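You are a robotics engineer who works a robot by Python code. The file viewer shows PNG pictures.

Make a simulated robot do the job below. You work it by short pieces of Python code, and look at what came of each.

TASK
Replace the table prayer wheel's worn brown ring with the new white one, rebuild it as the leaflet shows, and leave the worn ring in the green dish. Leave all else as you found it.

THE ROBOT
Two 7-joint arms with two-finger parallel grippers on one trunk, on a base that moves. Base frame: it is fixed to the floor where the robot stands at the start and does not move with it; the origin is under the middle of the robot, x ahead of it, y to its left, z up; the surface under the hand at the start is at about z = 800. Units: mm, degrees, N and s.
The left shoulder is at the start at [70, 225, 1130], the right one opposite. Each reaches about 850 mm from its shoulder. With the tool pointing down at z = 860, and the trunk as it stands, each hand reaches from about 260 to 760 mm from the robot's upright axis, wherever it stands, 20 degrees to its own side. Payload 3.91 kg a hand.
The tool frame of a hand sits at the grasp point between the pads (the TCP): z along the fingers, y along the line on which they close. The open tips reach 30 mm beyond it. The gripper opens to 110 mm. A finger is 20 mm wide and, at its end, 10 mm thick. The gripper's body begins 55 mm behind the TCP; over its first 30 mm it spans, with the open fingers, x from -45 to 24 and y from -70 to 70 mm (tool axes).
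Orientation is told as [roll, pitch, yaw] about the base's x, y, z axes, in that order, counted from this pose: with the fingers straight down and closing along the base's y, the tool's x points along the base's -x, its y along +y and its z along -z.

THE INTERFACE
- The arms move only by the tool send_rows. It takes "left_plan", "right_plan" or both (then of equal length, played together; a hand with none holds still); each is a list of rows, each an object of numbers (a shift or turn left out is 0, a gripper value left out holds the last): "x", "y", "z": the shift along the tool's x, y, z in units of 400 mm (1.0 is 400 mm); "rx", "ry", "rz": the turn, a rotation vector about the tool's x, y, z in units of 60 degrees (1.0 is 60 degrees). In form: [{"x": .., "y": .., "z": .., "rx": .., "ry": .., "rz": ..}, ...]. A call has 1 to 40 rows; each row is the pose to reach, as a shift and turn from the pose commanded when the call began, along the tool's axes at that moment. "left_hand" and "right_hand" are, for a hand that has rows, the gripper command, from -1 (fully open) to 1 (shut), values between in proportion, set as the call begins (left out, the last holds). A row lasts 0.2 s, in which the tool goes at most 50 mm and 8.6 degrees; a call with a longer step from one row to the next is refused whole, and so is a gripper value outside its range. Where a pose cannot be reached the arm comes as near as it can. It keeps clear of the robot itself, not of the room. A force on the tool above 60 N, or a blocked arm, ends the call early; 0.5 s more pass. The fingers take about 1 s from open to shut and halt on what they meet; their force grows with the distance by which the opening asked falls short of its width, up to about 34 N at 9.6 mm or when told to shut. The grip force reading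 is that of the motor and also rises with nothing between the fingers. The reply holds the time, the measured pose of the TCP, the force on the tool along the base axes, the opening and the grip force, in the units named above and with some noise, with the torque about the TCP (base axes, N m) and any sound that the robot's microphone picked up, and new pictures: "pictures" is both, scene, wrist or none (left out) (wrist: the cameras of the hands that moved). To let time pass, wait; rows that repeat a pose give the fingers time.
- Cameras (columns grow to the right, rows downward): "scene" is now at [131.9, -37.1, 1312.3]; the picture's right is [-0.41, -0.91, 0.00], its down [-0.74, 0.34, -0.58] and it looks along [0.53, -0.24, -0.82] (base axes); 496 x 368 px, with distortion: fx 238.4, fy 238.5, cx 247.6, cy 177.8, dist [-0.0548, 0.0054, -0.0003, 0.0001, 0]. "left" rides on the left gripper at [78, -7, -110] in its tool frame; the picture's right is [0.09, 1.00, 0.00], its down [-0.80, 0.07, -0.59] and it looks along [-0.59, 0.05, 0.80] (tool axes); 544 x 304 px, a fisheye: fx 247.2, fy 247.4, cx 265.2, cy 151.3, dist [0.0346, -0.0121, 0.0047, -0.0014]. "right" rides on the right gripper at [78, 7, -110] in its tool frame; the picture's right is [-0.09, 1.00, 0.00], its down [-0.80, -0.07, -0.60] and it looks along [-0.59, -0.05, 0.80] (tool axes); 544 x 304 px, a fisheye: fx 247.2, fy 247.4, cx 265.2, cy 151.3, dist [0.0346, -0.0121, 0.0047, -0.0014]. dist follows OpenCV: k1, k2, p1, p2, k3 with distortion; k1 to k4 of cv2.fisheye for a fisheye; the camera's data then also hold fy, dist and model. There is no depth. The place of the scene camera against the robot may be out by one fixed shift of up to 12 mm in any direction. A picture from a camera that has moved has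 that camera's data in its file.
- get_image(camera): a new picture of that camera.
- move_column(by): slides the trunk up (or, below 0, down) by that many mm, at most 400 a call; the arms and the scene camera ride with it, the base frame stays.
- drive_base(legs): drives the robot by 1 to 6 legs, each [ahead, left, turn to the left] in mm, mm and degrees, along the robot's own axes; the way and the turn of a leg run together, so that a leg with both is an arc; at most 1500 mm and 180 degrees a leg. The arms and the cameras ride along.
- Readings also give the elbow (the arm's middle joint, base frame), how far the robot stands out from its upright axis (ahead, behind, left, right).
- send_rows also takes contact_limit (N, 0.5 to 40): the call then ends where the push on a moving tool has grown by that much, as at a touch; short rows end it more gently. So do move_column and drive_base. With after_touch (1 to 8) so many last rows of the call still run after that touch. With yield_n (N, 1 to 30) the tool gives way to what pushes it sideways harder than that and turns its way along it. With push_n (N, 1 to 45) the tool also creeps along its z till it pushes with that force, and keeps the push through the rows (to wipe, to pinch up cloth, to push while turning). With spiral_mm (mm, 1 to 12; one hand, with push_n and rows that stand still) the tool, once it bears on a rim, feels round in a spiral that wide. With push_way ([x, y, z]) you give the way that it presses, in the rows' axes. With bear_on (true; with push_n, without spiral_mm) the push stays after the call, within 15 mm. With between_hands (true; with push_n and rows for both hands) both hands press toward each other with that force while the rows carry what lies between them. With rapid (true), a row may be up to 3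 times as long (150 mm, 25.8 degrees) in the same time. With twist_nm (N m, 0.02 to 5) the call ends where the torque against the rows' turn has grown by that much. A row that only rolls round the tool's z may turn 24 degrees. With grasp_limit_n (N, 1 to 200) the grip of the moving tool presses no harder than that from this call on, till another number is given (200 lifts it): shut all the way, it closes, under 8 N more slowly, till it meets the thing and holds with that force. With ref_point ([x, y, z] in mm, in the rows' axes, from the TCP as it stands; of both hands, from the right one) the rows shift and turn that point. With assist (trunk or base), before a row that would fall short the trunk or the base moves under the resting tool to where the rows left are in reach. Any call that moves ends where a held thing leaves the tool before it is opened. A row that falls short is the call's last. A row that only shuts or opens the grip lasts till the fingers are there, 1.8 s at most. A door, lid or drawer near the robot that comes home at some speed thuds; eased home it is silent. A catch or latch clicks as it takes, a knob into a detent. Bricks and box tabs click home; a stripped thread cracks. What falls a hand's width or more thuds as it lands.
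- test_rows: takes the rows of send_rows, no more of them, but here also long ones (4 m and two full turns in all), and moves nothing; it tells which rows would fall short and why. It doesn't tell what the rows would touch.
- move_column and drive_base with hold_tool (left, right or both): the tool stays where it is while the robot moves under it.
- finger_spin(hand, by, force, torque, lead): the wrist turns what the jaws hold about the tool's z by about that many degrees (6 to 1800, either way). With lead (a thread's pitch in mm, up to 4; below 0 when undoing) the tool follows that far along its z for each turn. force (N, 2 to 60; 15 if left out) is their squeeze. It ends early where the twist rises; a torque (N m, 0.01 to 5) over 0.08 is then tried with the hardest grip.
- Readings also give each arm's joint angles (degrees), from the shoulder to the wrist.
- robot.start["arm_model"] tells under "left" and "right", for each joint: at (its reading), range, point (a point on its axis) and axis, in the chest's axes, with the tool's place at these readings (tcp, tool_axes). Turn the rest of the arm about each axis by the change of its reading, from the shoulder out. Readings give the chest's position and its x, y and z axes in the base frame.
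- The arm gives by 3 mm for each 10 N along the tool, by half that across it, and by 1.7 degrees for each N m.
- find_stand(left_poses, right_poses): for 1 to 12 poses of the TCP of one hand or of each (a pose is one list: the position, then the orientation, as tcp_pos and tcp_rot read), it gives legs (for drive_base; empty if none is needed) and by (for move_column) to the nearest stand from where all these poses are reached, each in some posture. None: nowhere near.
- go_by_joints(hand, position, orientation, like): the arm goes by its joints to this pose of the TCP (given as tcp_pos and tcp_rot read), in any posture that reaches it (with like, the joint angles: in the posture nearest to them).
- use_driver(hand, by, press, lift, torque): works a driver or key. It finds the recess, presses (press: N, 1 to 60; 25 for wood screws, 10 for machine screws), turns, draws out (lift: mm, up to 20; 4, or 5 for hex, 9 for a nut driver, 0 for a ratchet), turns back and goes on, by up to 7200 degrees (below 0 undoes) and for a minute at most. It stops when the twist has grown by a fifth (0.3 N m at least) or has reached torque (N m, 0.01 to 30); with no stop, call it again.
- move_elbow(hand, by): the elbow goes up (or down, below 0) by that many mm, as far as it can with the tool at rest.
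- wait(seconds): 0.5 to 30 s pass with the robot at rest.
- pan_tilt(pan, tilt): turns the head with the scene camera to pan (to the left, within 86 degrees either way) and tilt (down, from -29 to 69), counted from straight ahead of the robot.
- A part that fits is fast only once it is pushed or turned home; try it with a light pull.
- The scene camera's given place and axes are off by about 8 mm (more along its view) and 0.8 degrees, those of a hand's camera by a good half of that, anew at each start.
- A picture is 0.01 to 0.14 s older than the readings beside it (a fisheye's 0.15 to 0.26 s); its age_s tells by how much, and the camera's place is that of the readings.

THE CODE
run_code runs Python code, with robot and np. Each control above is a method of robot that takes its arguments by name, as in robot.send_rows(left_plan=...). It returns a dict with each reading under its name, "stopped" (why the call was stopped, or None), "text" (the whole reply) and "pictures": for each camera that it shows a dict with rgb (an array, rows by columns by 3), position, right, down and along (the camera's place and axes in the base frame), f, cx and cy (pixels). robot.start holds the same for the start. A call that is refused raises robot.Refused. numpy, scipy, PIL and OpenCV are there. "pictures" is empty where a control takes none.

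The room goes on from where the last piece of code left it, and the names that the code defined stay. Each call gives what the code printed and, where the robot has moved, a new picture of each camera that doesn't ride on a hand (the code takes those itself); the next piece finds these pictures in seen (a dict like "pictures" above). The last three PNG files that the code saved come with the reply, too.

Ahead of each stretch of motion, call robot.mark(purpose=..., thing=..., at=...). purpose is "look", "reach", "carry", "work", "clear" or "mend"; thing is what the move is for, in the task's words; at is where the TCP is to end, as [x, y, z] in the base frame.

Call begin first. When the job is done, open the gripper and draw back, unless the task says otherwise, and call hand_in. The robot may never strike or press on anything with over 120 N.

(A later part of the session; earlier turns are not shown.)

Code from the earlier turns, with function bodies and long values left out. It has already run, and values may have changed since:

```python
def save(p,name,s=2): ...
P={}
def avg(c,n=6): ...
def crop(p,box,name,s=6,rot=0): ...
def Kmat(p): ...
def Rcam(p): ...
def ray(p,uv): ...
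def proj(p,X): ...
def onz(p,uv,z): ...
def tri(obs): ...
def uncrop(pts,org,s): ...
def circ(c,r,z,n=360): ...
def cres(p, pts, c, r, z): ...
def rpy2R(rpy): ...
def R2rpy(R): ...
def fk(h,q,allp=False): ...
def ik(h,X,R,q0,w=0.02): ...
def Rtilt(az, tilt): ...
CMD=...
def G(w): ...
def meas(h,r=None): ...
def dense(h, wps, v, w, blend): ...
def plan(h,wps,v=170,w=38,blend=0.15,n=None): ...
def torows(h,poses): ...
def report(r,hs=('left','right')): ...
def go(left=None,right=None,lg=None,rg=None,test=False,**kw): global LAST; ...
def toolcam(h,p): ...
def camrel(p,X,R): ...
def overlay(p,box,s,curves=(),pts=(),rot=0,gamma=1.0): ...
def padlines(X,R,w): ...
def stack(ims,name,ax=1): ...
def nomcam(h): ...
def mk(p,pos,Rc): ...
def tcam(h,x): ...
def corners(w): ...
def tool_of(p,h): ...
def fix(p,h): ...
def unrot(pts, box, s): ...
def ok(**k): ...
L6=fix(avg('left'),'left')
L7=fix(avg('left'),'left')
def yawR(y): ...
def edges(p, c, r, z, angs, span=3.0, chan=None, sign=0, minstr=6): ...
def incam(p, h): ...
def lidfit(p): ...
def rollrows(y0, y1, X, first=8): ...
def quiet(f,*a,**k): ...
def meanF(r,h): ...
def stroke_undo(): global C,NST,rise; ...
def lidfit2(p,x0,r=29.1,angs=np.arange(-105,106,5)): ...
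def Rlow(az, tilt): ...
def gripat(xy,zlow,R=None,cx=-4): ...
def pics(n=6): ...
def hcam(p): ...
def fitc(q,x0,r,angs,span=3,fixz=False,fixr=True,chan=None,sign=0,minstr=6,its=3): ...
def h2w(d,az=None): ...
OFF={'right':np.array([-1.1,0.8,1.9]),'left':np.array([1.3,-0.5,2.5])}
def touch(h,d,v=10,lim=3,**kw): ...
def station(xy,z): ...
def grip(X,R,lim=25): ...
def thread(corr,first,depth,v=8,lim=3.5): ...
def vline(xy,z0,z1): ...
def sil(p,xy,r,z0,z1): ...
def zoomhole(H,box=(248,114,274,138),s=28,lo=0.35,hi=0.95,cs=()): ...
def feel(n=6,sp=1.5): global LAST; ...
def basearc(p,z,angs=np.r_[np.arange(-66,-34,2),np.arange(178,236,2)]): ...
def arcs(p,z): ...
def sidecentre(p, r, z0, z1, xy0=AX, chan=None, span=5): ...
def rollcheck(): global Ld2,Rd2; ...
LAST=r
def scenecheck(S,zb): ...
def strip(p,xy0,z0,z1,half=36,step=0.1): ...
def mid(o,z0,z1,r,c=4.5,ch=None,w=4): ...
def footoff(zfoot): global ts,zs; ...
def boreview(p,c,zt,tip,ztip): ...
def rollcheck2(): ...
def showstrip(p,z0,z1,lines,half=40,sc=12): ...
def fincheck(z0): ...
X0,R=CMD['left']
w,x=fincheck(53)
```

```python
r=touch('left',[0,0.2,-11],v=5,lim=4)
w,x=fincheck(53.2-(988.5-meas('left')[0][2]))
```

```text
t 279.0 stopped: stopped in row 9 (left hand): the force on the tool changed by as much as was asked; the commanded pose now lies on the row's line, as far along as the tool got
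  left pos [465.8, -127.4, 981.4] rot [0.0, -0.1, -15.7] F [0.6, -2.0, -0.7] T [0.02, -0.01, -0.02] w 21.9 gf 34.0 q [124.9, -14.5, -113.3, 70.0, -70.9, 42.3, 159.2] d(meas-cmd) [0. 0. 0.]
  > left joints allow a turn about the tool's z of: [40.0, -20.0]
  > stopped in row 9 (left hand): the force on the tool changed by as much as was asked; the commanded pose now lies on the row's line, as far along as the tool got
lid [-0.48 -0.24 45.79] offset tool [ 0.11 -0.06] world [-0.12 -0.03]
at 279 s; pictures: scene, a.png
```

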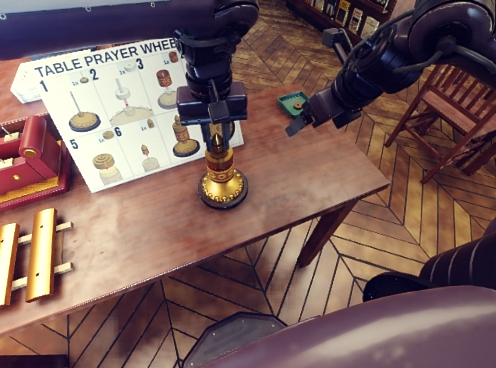

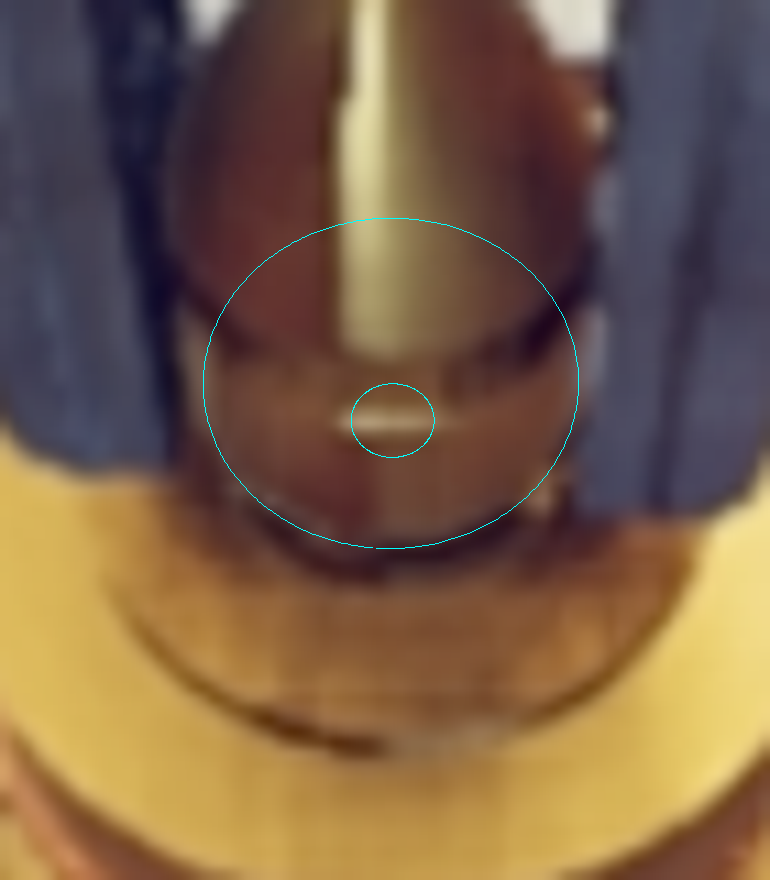

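```python
print(CMD['left'][0])
def rollrows2(y0,y1,Xa,Xb,step=23):
    # first row takes the shift, the rest are pure rolls
    sg=np.sign(y1-y0); ys=[y0+sg*4,y0+sg*12]; tot=abs(y1-y0)-12-8; n=int(np.ceil(tot/step))
    ys+=list(y0+sg*(12+tot*np.arange(1,n+1)/n))+[y1]
    return [((Xa+Xb)/2 if i==0 else Xb,yawR(y)) for i,y in enumerate(ys)]
X0=CMD['left'][0].copy(); CMD['left']=(X0,yawR(344.4))
C=np.array([464.4,-127.0,X0[2]])
robot.mark(purpose='work',thing="prayer wheel's finial",at=[464.4,-127.0,976])
pl=rollrows2(344.4,25,X0,C+[0,0,-2.0],step=16); pl+=[pl[-1]]*2
if ok(left=pl):
    r=go(left=pl,twist_nm=0.15)
    p=fix(avg('left',6),'left'); print(lidfit2(p,[0,0,45]))
    overlay(p,(200,50,340,180),6,rot=180,gamma=0.8).save('a.png')
```

```text
[ 464.88 -127.56  978.77]
24 rows: every row is in reach
t 283.8 stopped: None
  left pos [465.1, -127.0, 980.6] rot [0.2, 0.0, 25.2] F [1.8, 0.2, 1.6] T [0.11, -0.1, -0.01] w 21.9 gf 34.4 q [130.0, -15.5, -119.5, 73.4, -60.7, 47.9, -153.4] d(meas-cmd) [0.7  0.   3.83]
  > left_mean force: [1.05, 0.76, 2.09]
  > right_mean force: [-0.12, -0.24, -0.05]
  > left joints allow a turn about the tool's z of: [0.0, -340.0]
[-0.32 -0.46 45.13]
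at 284 s; pictures: scene, a.png
```

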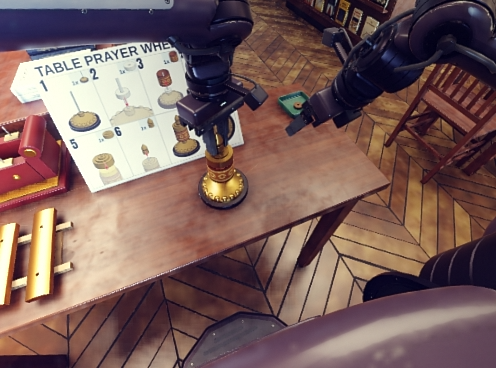

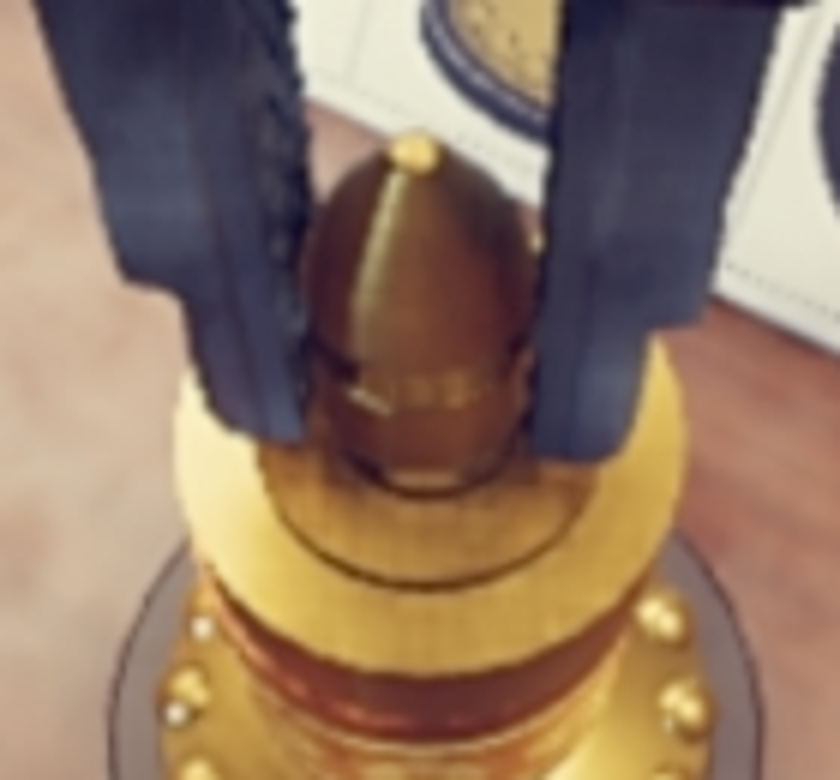

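```python
zg=C[2]-0.75; NST=1
def stroke_on(step=23,tw=0.15):
    global zg,NST
    quiet(go,left=[CMD['left']],lg=31)
    Xg=np.r_[C[:2],zg]
    quiet(go,left=rollrows2(25,345,CMD['left'][0],Xg))
    r=quiet(go,left=[CMD['left']],lg=0)
    x0=lidfit(fix(avg('left',3),'left')); F0=meanF(r,'left'); w=r['left_gripper_width']
    pl=rollrows2(345,25,Xg,Xg+[0,0,-1.3],step=step); pl+=[pl[-1]]*2
    r=quiet(go,left=pl,twist_nm=tw)
    p=fix(avg('left',4),'left'); x1=lidfit(p); F1=meanF(r,'left')
    NST+=1; print(NST,'grip',x0,F0,w,'end',x1,F1,r['left_torque'],r['left_tcp_pos'],r['left_tcp_rot'],r['stopped'],[l for l in r['text'].split('\n') if 'sound' in l or 'heard' in l])
    zg-=0.9
    return r,p,x0,x1
r,p,x0,x1=stroke_on()
Rk2=fix(avg('right',6),'right')
stack([overlay(p,(200,50,340,180),6,rot=180,gamma=0.8),overlay(Rk2,(0,30,200,160),5)],'a.png')
```

```text
2 grip [-2.08 -0.29 45.15] [ 0.13 -0.54  0.07] 21.6 end [-1.6  -0.41 43.73] [-0.24 -1.56  0.32] [-0.06, -0.02, 0.01] [463.4, -126.5, 980.5] [0.1, -0.1, 25.2] None []
at 293 s; pictures: scene, a.png
```

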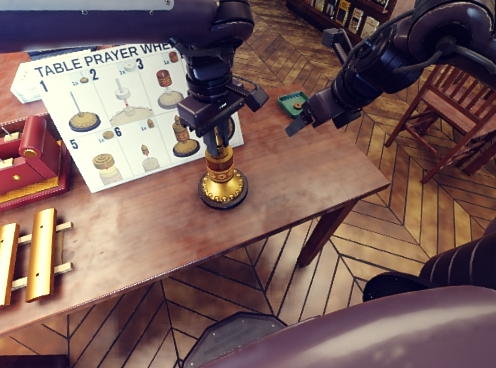

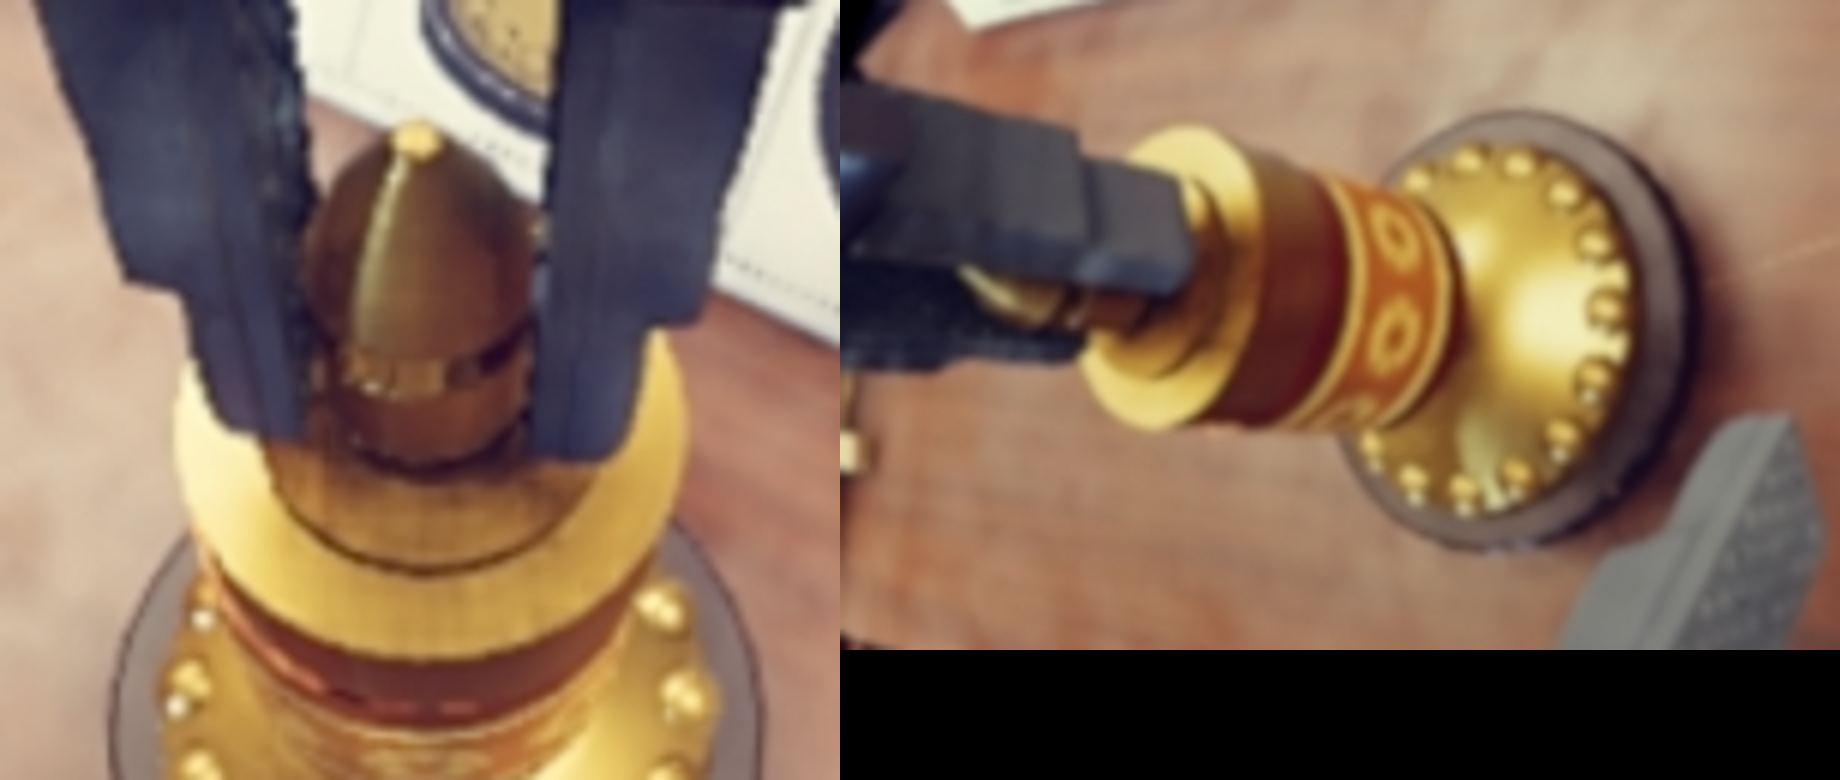

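```python
print(C, zg, NST, CMD['left'], meas('left'))
```

```text
[ 464.4  -127.    978.77] 977.1165895995166 2 (array([ 464.4 , -127.  ,  976.72]), array([[-0.91, -0.42,  0.  ],
       [-0.42,  0.91,  0.  ],
       [ 0.  ,  0.  , -1.  ]])) (array([ 463.4, -126.5,  980.5]), array([[-0.9 , -0.43,  0.  ],
       [-0.43,  0.9 ,  0.  ],
       [-0.  ,  0.  , -1.  ]]))
at 293 s; pictures: none, as the robot has not moved
```

```python
print(LAST['text'])
pL,pR=pics(4)
print(lidfit(pL))
stack([overlay(pL,(190,50,370,200),4,[],rot=180),overlay(L6,(190,50,370,200),4,[],rot=180),overlay(pR,(0,30,200,160),4,[])],'a.png')
```

```text
clock: 293.1
left_tcp_pos: [463.4, -126.5, 980.5]
left_tcp_rot: [0.1, -0.1, 25.2]
left_contact_force: [0.3, -2.1, 0.4]
left_mean force: [-0.24, -1.56, 0.32]
left_torque: [-0.06, -0.02, 0.01]
left_gripper_width: 21.6
left_finger_force: 33.8
left_joint angles: [129.6, -15.3, -119.0, 73.6, -61.2, 47.3, -153.4]
left_elbow: [294.4, 127.4, 1299.8]
right_tcp_pos: [430.0, -323.1, 988.5]
right_tcp_rot: [0.2, 30.1, -169.6]
right_contact_force: [-0.9, 0.5, 0.8]
right_mean force: [0.1, -0.11, -0.03]
right_torque: [0.03, 0.02, 0.02]
right_gripper_width: 84.0
right_finger_force: 0.0
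right_joint angles: [94.5, 89.2, -71.5, 132.5, -81.8, -1.4, -56.2]
right_elbow: [91.2, -527.9, 1135.2]
left joints allow a turn about the tool's z of: [0.0, -340.0]
trunk travel left (down, up): [-621.0, 319.0]
robot x, y, heading: [-1.4, 1.3, -0.0]
stands out: [512.0, 265.0, 290.0, 596.0]
chest position: [3.9, -2.3, 1126.2]
chest axes: [[1.0, 0.0, -0.0036], [0.0, 1.0, 0.0028], [0.0036, -0.0028, 1.0]]
head pan, tilt: [-24.5, 54.5]
[-1.6 -0.4 43.7]
at 293 s; pictures: none, as the robot has not moved
```

```python
import os
print(os.getcwd(), os.path.getmtime('a.png'))
stack([overlay(pL,(190,50,370,200),3,[],rot=180),overlay(L6,(190,50,370,200),3,[],rot=180),overlay(pR,(0,30,200,160),3,[])],'b.png')
```

```text
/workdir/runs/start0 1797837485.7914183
at 293 s; pictures: b.png
```

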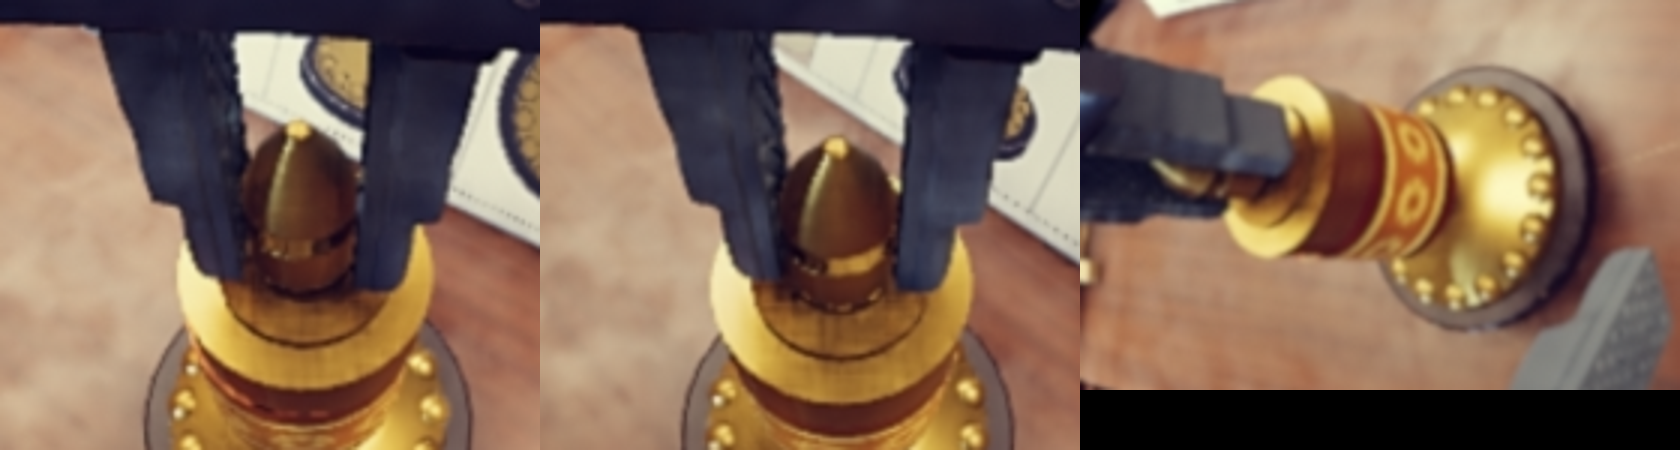

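```python
robot.mark(purpose='work',thing='finial',at=[464.5,-126.5,979.5])
C[0]+=1.0
r,p,x0,x1=stroke_on(step=23,tw=0.15)
print(r['text'])
stack([overlay(p,(190,50,370,200),3,[],rot=180),overlay(L6,(190,50,370,200),3,[],rot=180)],'c.png')
```

```text
3 grip [-0.66 -0.2  44.97] [-0.65  0.14  0.34] 21.0 end [-0.24 -0.4  43.73] [-1.43  1.48  1.87] [-0.04, 0.01, 0.0] [464.9, -126.7, 979.6] [0.1, 0.0, 25.3] None []
clock: 302.7
left_tcp_pos: [464.9, -126.7, 979.6]
left_tcp_rot: [0.1, 0.0, 25.3]
left_contact_force: [-2.7, 0.9, 2.0]
left_mean force: [-1.43, 1.48, 1.87]
left_torque: [-0.04, 0.01, 0.0]
left_gripper_width: 20.9
left_finger_force: 34.0
left_joint angles: [130.0, -15.7, -120.1, 73.4, -59.8, 48.1, -152.9]
left_elbow: [294.6, 124.8, 1299.7]
right_tcp_pos: [429.6, -323.0, 988.9]
right_tcp_rot: [0.2, 30.1, -169.6]
right_contact_force: [0.2, 0.8, -0.2]
right_mean force: [-0.27, -0.46, 0.12]
right_torque: [0.0, -0.02, -0.01]
right_gripper_width: 84.0
right_finger_force: 0.0
right_joint angles: [94.4, 89.2, -71.6, 132.5, -81.7, -1.4, -56.3]
right_elbow: [91.2, -527.9, 1135.2]
left joints allow a turn about the tool's z of: [0.0, -340.0]
trunk travel left (down, up): [-621.0, 319.0]
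robot x, y, heading: [-1.4, 1.3, -0.0]
stands out: [513.0, 265.0, 291.0, 595.0]
chest position: [2.5, -2.8, 1126.2]
chest axes: [[1.0, 0.0, -0.0028], [0.0, 1.0, 0.0021], [0.0028, -0.0021, 1.0]]
head pan, tilt: [-24.5, 54.5]
at 303 s; pictures: scene, c.png
```

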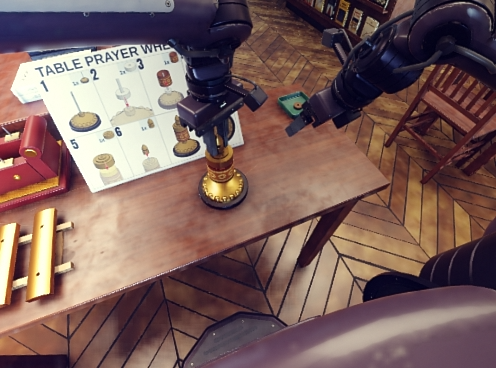

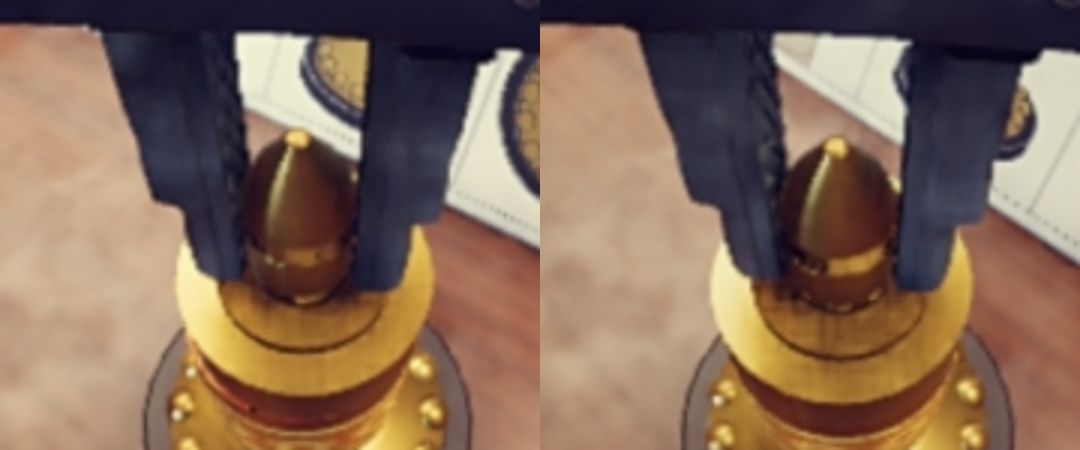

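```python
robot.mark(purpose='work',thing='finial',at=[464.9,-126.7,978.7])
r,p,x0,x1=stroke_on(step=20,tw=0.15)
print(r['text'])
stack([overlay(p,(190,50,370,200),3,[],rot=180),overlay(L6,(190,50,370,200),3,[],rot=180)],'d.png')
```

```text
4 grip [-0.93 -0.22 44.6 ] [-0.4  -1.13 -0.2 ] 21.6 end [-0.33 -0.44 43.1 ] [-2.47  1.15  3.66] [-0.1, -0.02, 0.01] [466.2, -126.6, 978.1] [0.2, -0.1, 25.5] None []
clock: 312.4
left_tcp_pos: [466.2, -126.6, 978.1]
left_tcp_rot: [0.2, -0.1, 25.5]
left_contact_force: [-2.3, 0.8, 3.2]
left_mean force: [-2.47, 1.15, 3.66]
left_torque: [-0.1, -0.02, 0.01]
left_gripper_width: 21.2
left_finger_force: 33.8
left_joint angles: [129.9, -15.8, -120.2, 73.4, -59.7, 48.0, -152.7]
left_elbow: [296.6, 129.2, 1299.6]
right_tcp_pos: [429.5, -323.0, 988.8]
right_tcp_rot: [0.2, 30.1, -169.6]
right_contact_force: [-0.4, -0.1, 0.0]
right_mean force: [-0.39, 0.33, -0.52]
right_torque: [-0.02, 0.01, -0.01]
right_gripper_width: 84.0
right_finger_force: 0.0
right_joint angles: [94.4, 89.2, -71.6, 132.4, -81.6, -1.5, -56.4]
right_elbow: [92.4, -525.4, 1135.1]
left joints allow a turn about the tool's z of: [0.0, -340.0]
trunk travel left (down, up): [-621.0, 319.0]
robot x, y, heading: [-1.4, 1.3, -0.0]
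stands out: [513.0, 265.0, 291.0, 595.0]
chest position: [2.3, -3.9, 1125.8]
chest axes: [[1.0, 0.0, -0.0026], [0.0, 1.0, 0.0022], [0.0026, -0.0022, 1.0]]
head pan, tilt: [-24.5, 54.5]
at 312 s; pictures: scene, d.png
```

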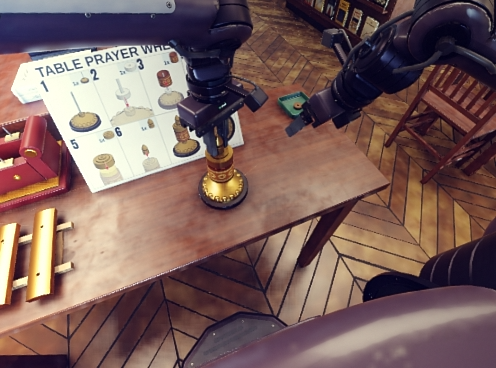

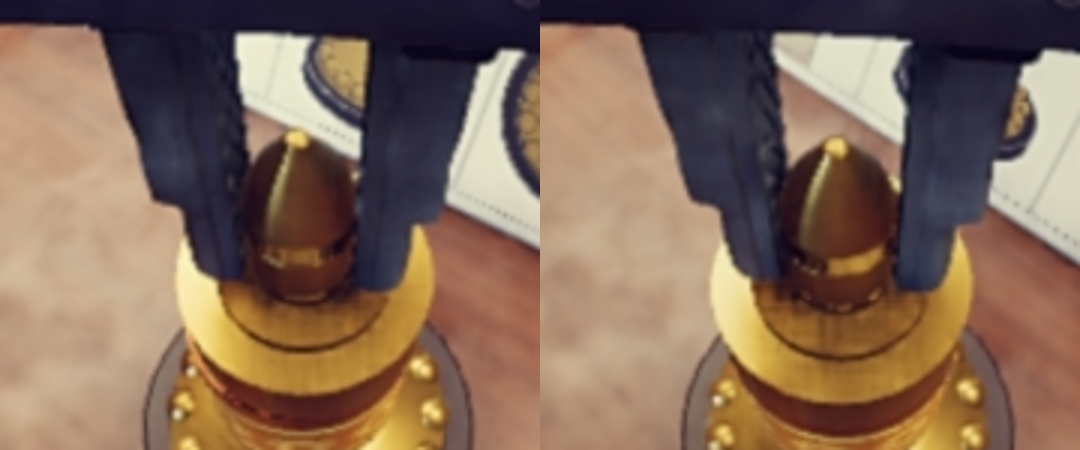

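```python
robot.mark(purpose='work',thing='finial',at=[465.4,-126.6,977.5])
C[0]-=0.6; zg+=0.3
r,p,x0,x1=stroke_on(step=12,tw=0.15)
print(r['text'])
stack([overlay(p,(190,50,370,200),3,[],rot=180),overlay(L6,(190,50,370,200),3,[],rot=180)],'e.png')
```

```text
5 grip [-1.9  -0.11 43.87] [-0.28 -0.16  0.2 ] 21.7 end [-1.73  0.65 43.06] [-1.7 -0.7 -1.5] [-0.03, 0.01, -0.14] [465.3, -126.9, 977.5] [0.0, -0.1, -172.7] stopped in row 16 (left hand): the torque grew by the amount asked; the commanded pose is now the measured one []
clock: 321.7
left_tcp_pos: [465.3, -126.9, 977.5]
left_tcp_rot: [0.0, -0.1, -172.7]
left_contact_force: [-1.7, -0.7, -1.5]
left_torque: [-0.03, 0.01, -0.14]
left_gripper_width: 21.5
left_finger_force: 34.3
left_joint angles: [130.0, -15.6, -120.1, 73.8, -59.3, 48.0, 9.5]
left_elbow: [293.9, 128.7, 1303.1]
right_tcp_pos: [429.7, -323.2, 988.6]
right_tcp_rot: [0.2, 30.1, -169.6]
right_contact_force: [-0.4, -0.2, -0.7]
right_torque: [0.0, 0.03, 0.02]
right_gripper_width: 84.0
right_finger_force: 0.0
right_joint angles: [94.4, 89.2, -71.6, 132.5, -81.6, -1.5, -56.3]
right_elbow: [91.2, -526.2, 1134.2]
left joints allow a turn about the tool's z of: [0.0, -170.0]
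trunk travel left (down, up): [-621.0, 319.0]
robot x, y, heading: [-1.4, 1.3, -0.0]
stands out: [568.0, 265.0, 290.0, 596.0]
chest position: [2.9, -2.7, 1126.5]
chest axes: [[1.0, 0.0, -0.0031], [0.0, 1.0, 0.0026], [0.0031, -0.0026, 1.0]]
head pan, tilt: [-24.5, 54.5]
stopped in row 16 (left hand): the torque grew by the amount asked; the commanded pose is now the measured one
at 322 s; pictures: scene, e.png
```

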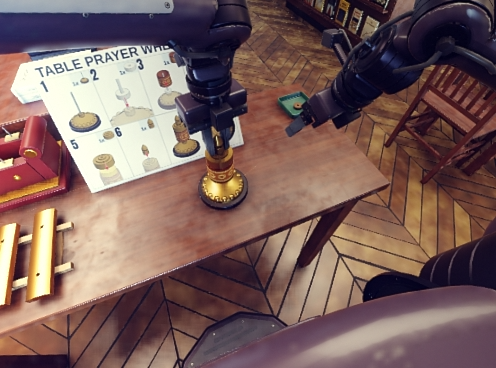

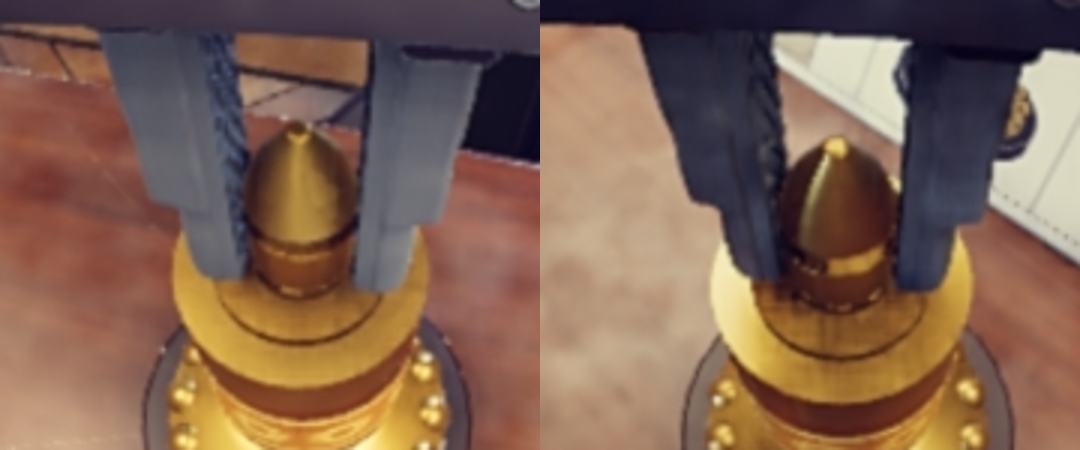

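```python
pL2,pR2=pics(6)
r=robot.wait(seconds=0.5); print(r['left_torque'],r['left_contact_force'],r['left_tcp_rot'],r['left_tcp_pos'])
stack([overlay(pR,(0,30,200,160),4,[]),overlay(pR2,(0,30,200,160),4,[])],'f.png')
```

```text
[-0.01, -0.01, -0.17] [-1.8, -0.9, 1.1] [0.0, -0.2, -172.7] [465.3, -126.9, 977.5]
at 322 s; pictures: scene, f.png
```

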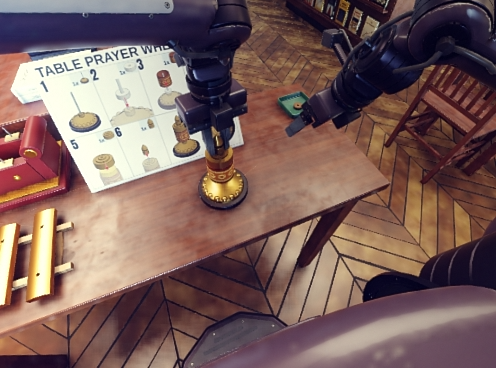

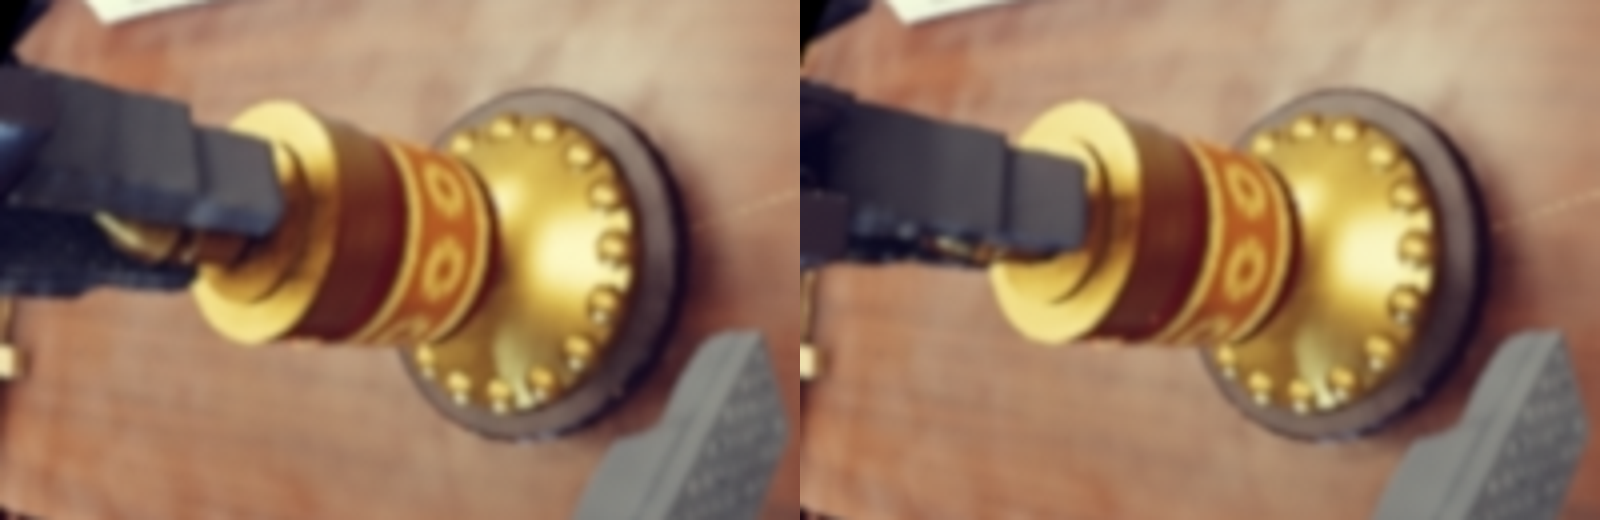

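```python
robot.mark(purpose='work',thing='finial',at=[465.3,-126.9,977.5])
rows=[dict(rz=1.5*(i+1)/60) for i in range(24)]
r=robot.send_rows(left_plan=rows,twist_nm=0.37); LAST=r; CMD['left']=meas('left',r)
print(r['text'])
pL3,pR3=pics(6)
stack([overlay(pR2,(0,30,200,160),4,[]),overlay(pR3,(0,30,200,160),4,[])],'g.png')
```

```text
clock: 325.6
left_tcp_pos: [466.7, -127.7, 979.2]
left_tcp_rot: [-0.1, -0.1, 174.7]
left_contact_force: [0.9, -0.7, -0.3]
left_torque: [-0.03, -0.03, 0.01]
left_gripper_width: 20.8
left_finger_force: 33.6
left_joint angles: [130.7, -15.7, -120.9, 74.2, -57.8, 48.6, -1.9]
left_elbow: [291.5, 127.5, 1304.9]
right_tcp_pos: [429.8, -323.3, 988.6]
right_tcp_rot: [0.2, 30.1, -169.6]
right_contact_force: [0.4, -0.2, 0.0]
right_torque: [0.02, -0.01, 0.01]
right_gripper_width: 84.0
right_finger_force: 0.1
right_joint angles: [94.4, 89.3, -71.6, 132.6, -81.6, -1.5, -56.3]
right_elbow: [93.4, -525.4, 1134.1]
left joints allow a turn about the tool's z of: [0.0, -190.0]
trunk travel left (down, up): [-622.0, 318.0]
robot x, y, heading: [-1.4, 1.3, -0.0]
stands out: [568.0, 265.0, 290.0, 596.0]
chest position: [3.4, -2.8, 1126.7]
chest axes: [[1.0, -0.0001, -0.0036], [0.0001, 1.0, 0.0027], [0.0036, -0.0027, 1.0]]
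head pan, tilt: [-24.5, 54.5]
stopped in row 10 (left hand): the torque grew by the amount asked; the commanded pose is now the measured one
at 326 s; pictures: scene, g.png
```

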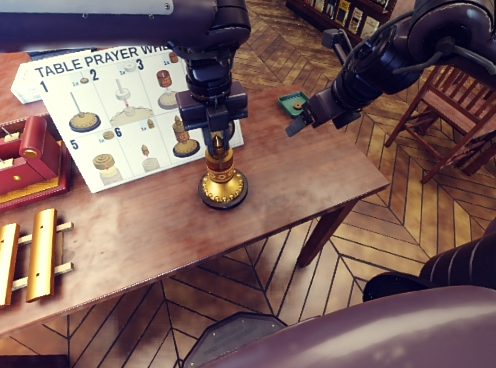

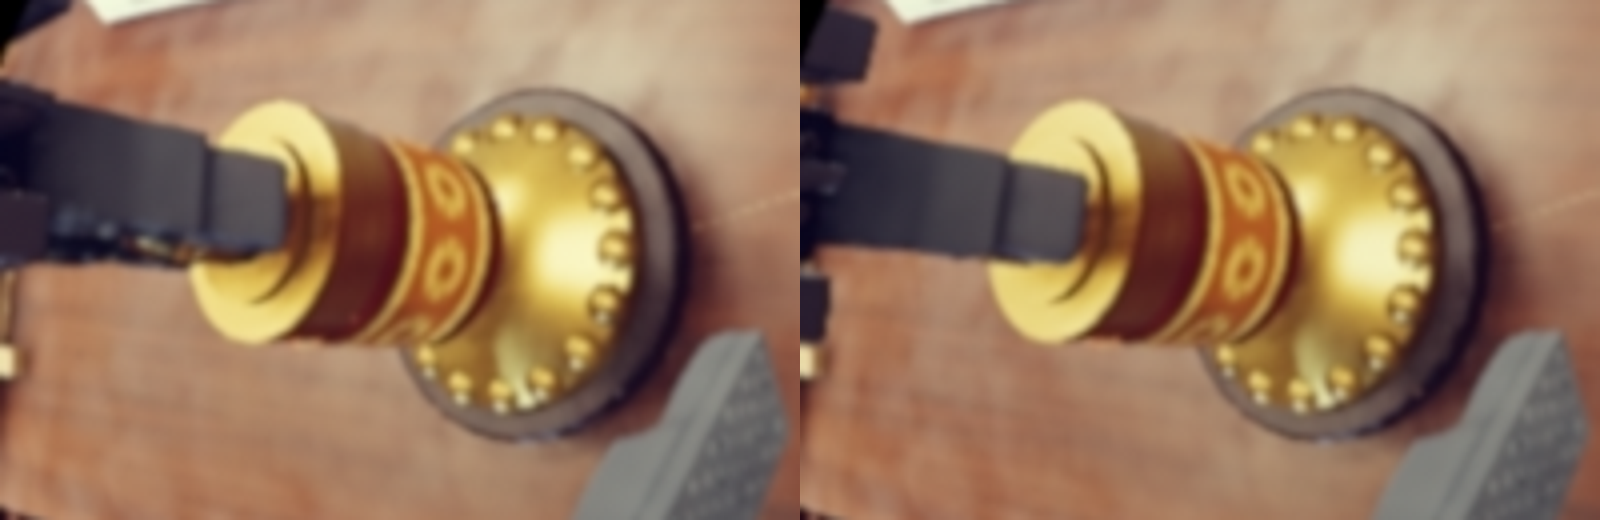

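```python
print([k for k in L6.keys()])
for nm,q in (('L6',L6),('L7',L7),('now',pL3)):
    print(nm,lidfit(q))
stack([overlay(q,(225,70,335,180),5,[],rot=180) for q in (pL3,L6,L7)],'h.png')
```

```text
['position', 'right', 'down', 'along', 'f', 'cx', 'cy', 'fy', 'dist', 'model', 'age_s', 'rgb']
L6 [ 2.07  0.05 42.12]
L7 [ 2.04  0.1  42.1 ]
now [-2.18  0.55 42.92]
at 326 s; pictures: h.png
```

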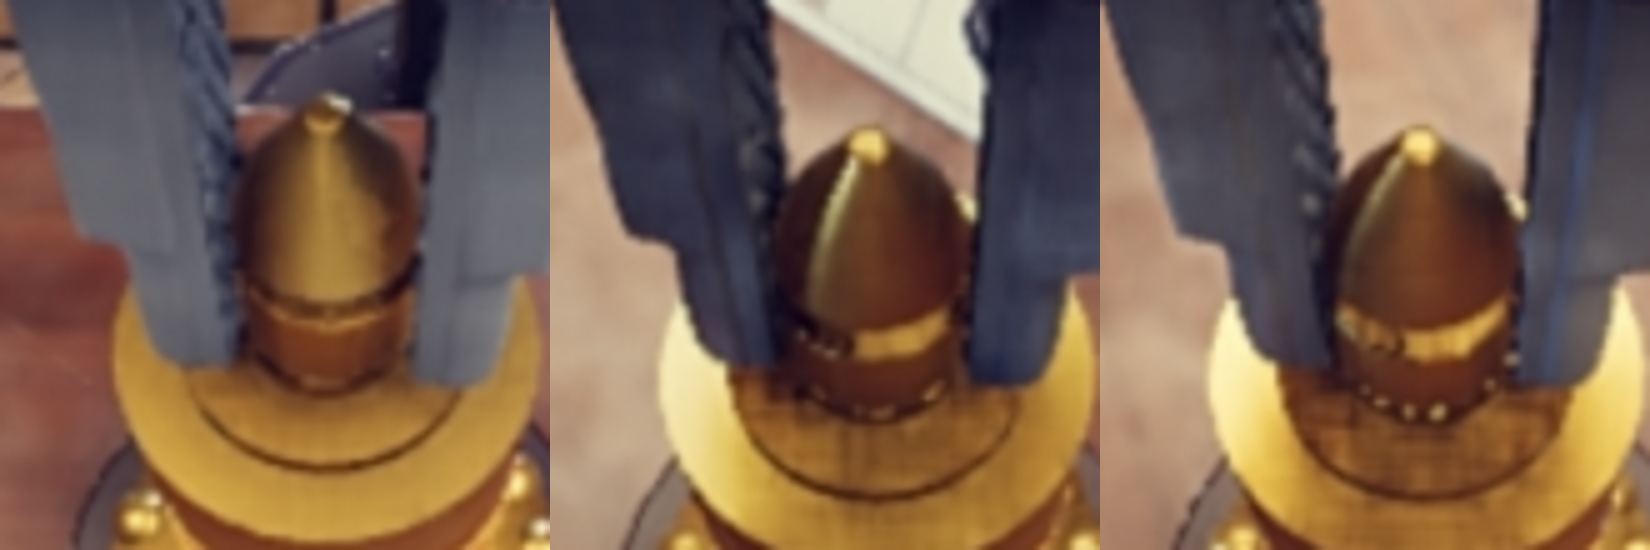

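```python
robot.mark(purpose='work',thing='finial',at=[466.7,-127.7,981])
X,R=CMD['left']
r=go(left=[(X+[0,0,1],R),(X+[0,0,2],R),(X+[0,0,2],R),(X+[0,0,2],R)])
pL4=fix(avg('left',4),'left'); print(lidfit(pL4), meanF(r,'left'))
X,R=CMD['left']
wps=[(X+[0,0,50],R),(np.array([430,-40,1045.]),R),(np.array([400,60,1040.]),R)]
pl=plan('left',wps,v=150); print(len(pl)); print(ok(left=pl))
stack([overlay(q,(225,70,335,180),5,[],rot=180) for q in (pL3,pL4)],'i.png')
```

```text
t 326.5 stopped: None
  left pos [466.8, -127.7, 979.2] rot [-0.2, -0.2, 174.7] F [-2.7, 0.6, -6.1] T [-0.05, -0.07, -0.01] w 20.8 gf 33.7 q [130.7, -15.8, -121.0, 74.1, -57.8, 48.7, -2.0] d(meas-cmd) [ 0.1  0.  -2. ]
  > left_mean force: [-1.62, -0.91, -5.48]
  > right_mean force: [-0.27, 0.37, 0.18]
  > left joints allow a turn about the tool's z of: [0.0, -190.0]
[-2.19  0.55 43.  ] [-1.62 -0.91 -5.48]
11
11 rows: every row is in reach
True
at 327 s; pictures: scene, i.png
```

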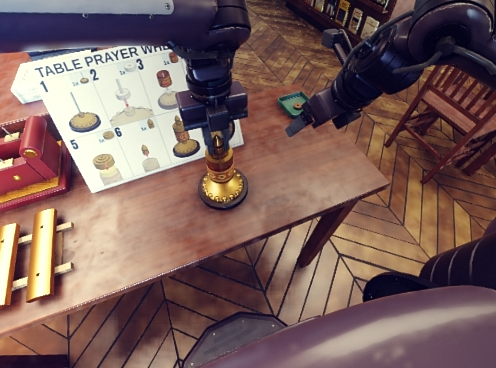

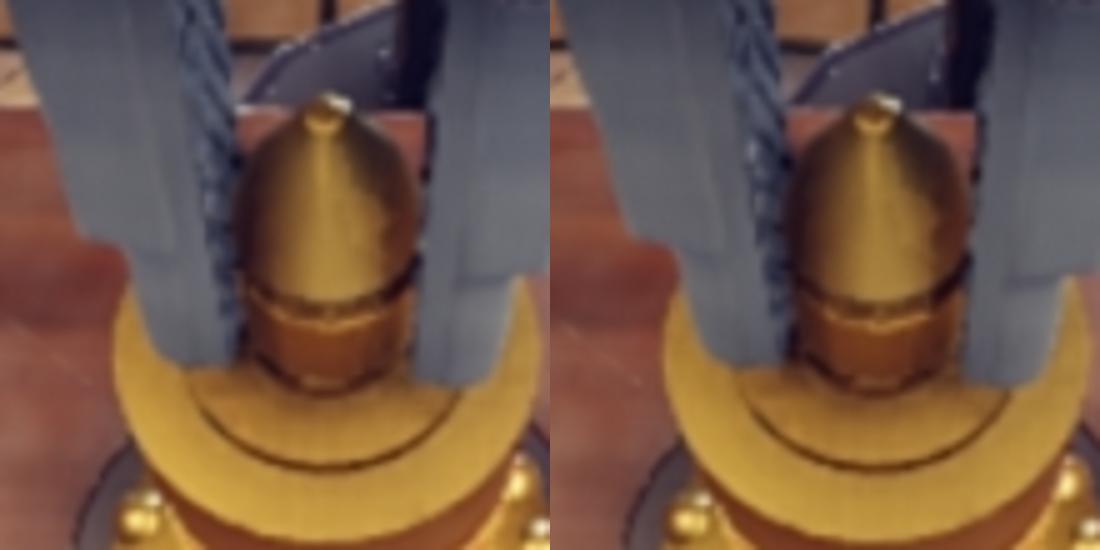

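```python
X,R=CMD['left']
wps=[(X+[0,0,58],R),(np.array([435,-45,1050.]),R),(np.array([400,60,1045.]),R)]
pl=plan('left',wps,v=150)
assert ok(left=pl)
print(np.round([q[0] for q in pl],1))
robot.mark(purpose='clear',thing='finial',at=[400,60,1045])
go(left=[CMD['left']],lg=60)
r=go(left=pl,lg=84)
pS=avg('scene',6); pL5,pR5=pics(6)
stack([overlay(pS,(150,60,350,230),4,[]),overlay(P['scene'],(150,60,350,230),4,[])],'j.png')
stack([overlay(pR5,(0,0,544,304),2,[]),overlay(pL5,(0,0,544,304),2,[])],'k.png',ax=0)
```

```text
12 rows: every row is in reach
[[ 466.7 -127.7  983.5]
 [ 466.7 -127.7  997.8]
 [ 465.8 -125.4 1021.1]
 [ 460.7 -112.  1038.3]
 [ 451.6  -88.3 1044.3]
 [ 441.6  -61.8 1047.5]
 [ 431.4  -33.8 1048.9]
 [ 422.3   -6.8 1048.2]
 [ 412.8   21.6 1046.8]
 [ 404.9   45.3 1045.7]
 [ 400.6   58.1 1045.1]
 [ 400.    60.  1045. ]]
t 327.9 stopped: None
  left pos [465.5, -127.3, 978.4] rot [-0.2, -0.2, 174.8] F [0.4, 1.1, 0.5] T [0.05, 0.03, 0.0] w 60.1 gf 0.1 q [130.7, -15.8, -121.0, 74.1, -57.9, 48.8, -2.0] d(meas-cmd) [-1.2  0.4 -2.8]
  > left_mean force: [-0.07, -0.51, -0.76]
  > right_mean force: [0.02, 0.07, -0.11]
  > left joints allow a turn about the tool's z of: [0.0, -190.0]
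t 330.6 stopped: None
  left pos [397.9, 58.6, 1042.8] rot [-0.1, -0.1, 174.7] F [-0.8, 0.6, -0.6] T [0.01, -0.03, 0.0] w 84.3 gf 0.1 q [142.2, 22.6, -113.6, 112.7, -69.8, 43.3, -7.3] d(meas-cmd) [-2.1 -1.4 -2.2]
  > left joints allow a turn about the tool's z of: [180.0, -180.0]
at 331 s; pictures: scene, j.png, k.png
```

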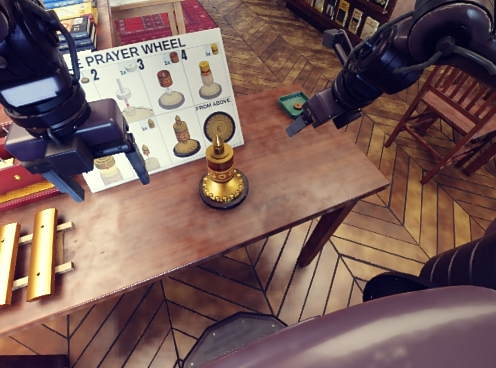

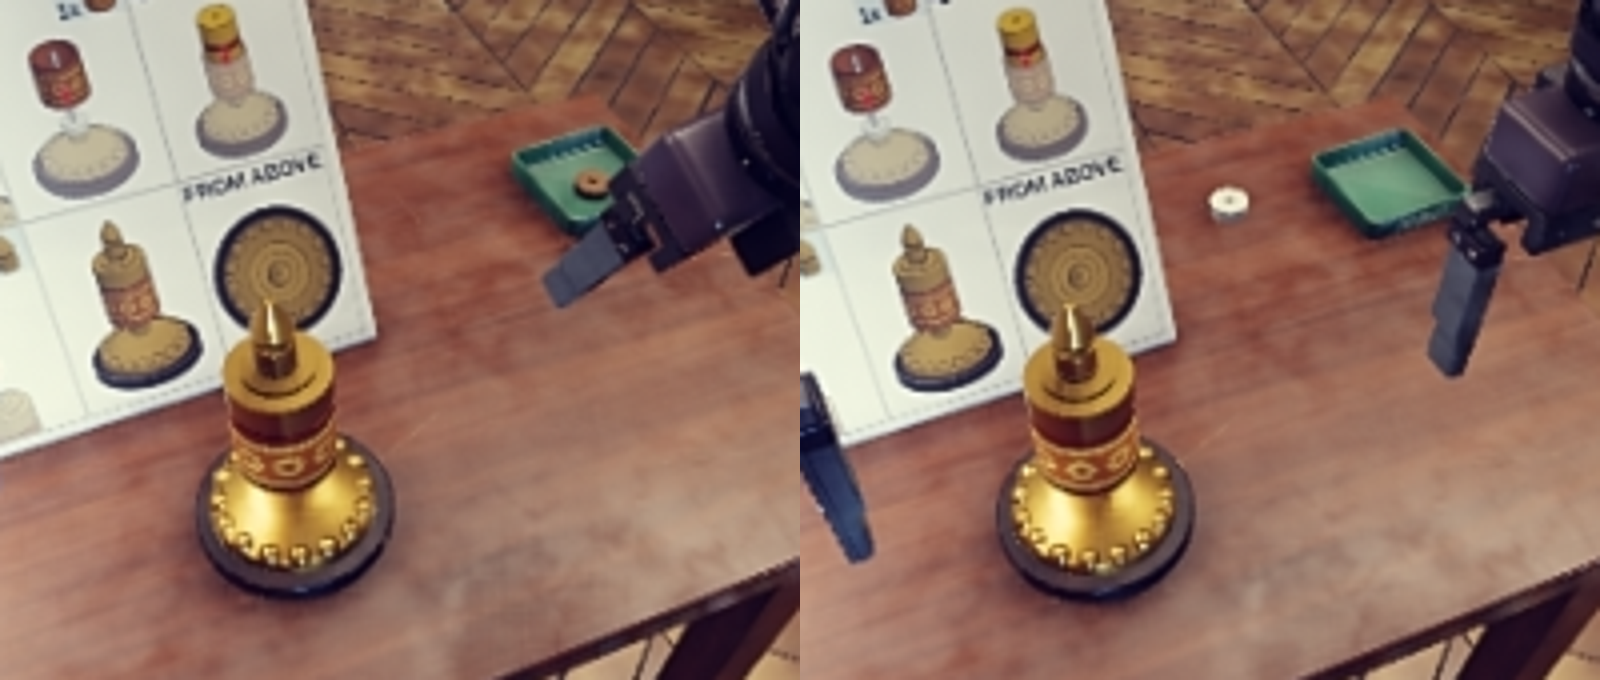

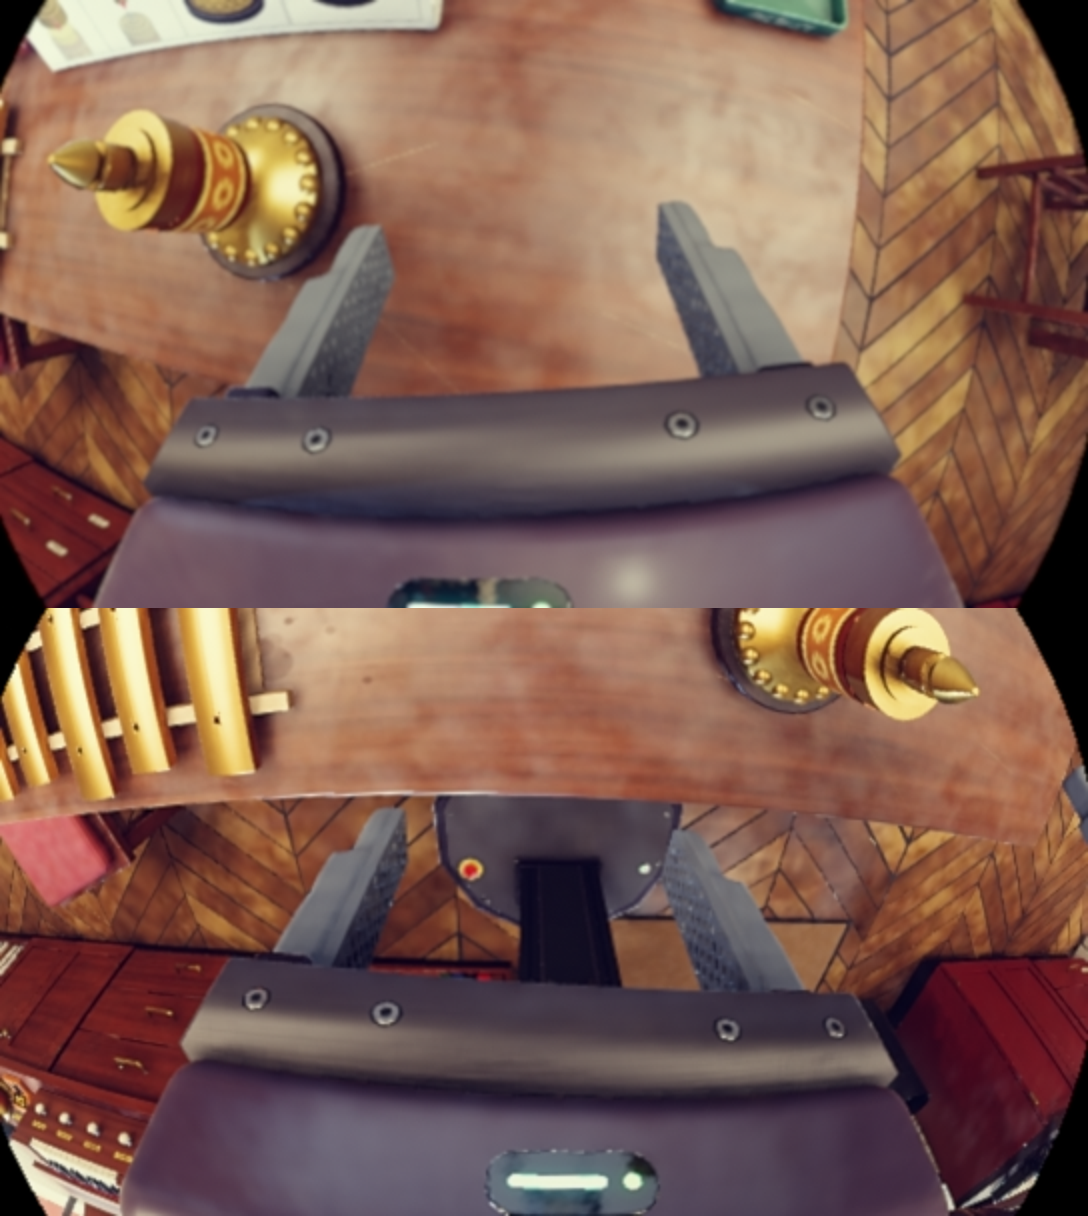

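```python
stack([overlay(pS,(0,0,496,368),2,[]),overlay(P['scene'],(0,0,496,368),2,[])],'l.png')
```

```text
at 331 s; pictures: l.png
```

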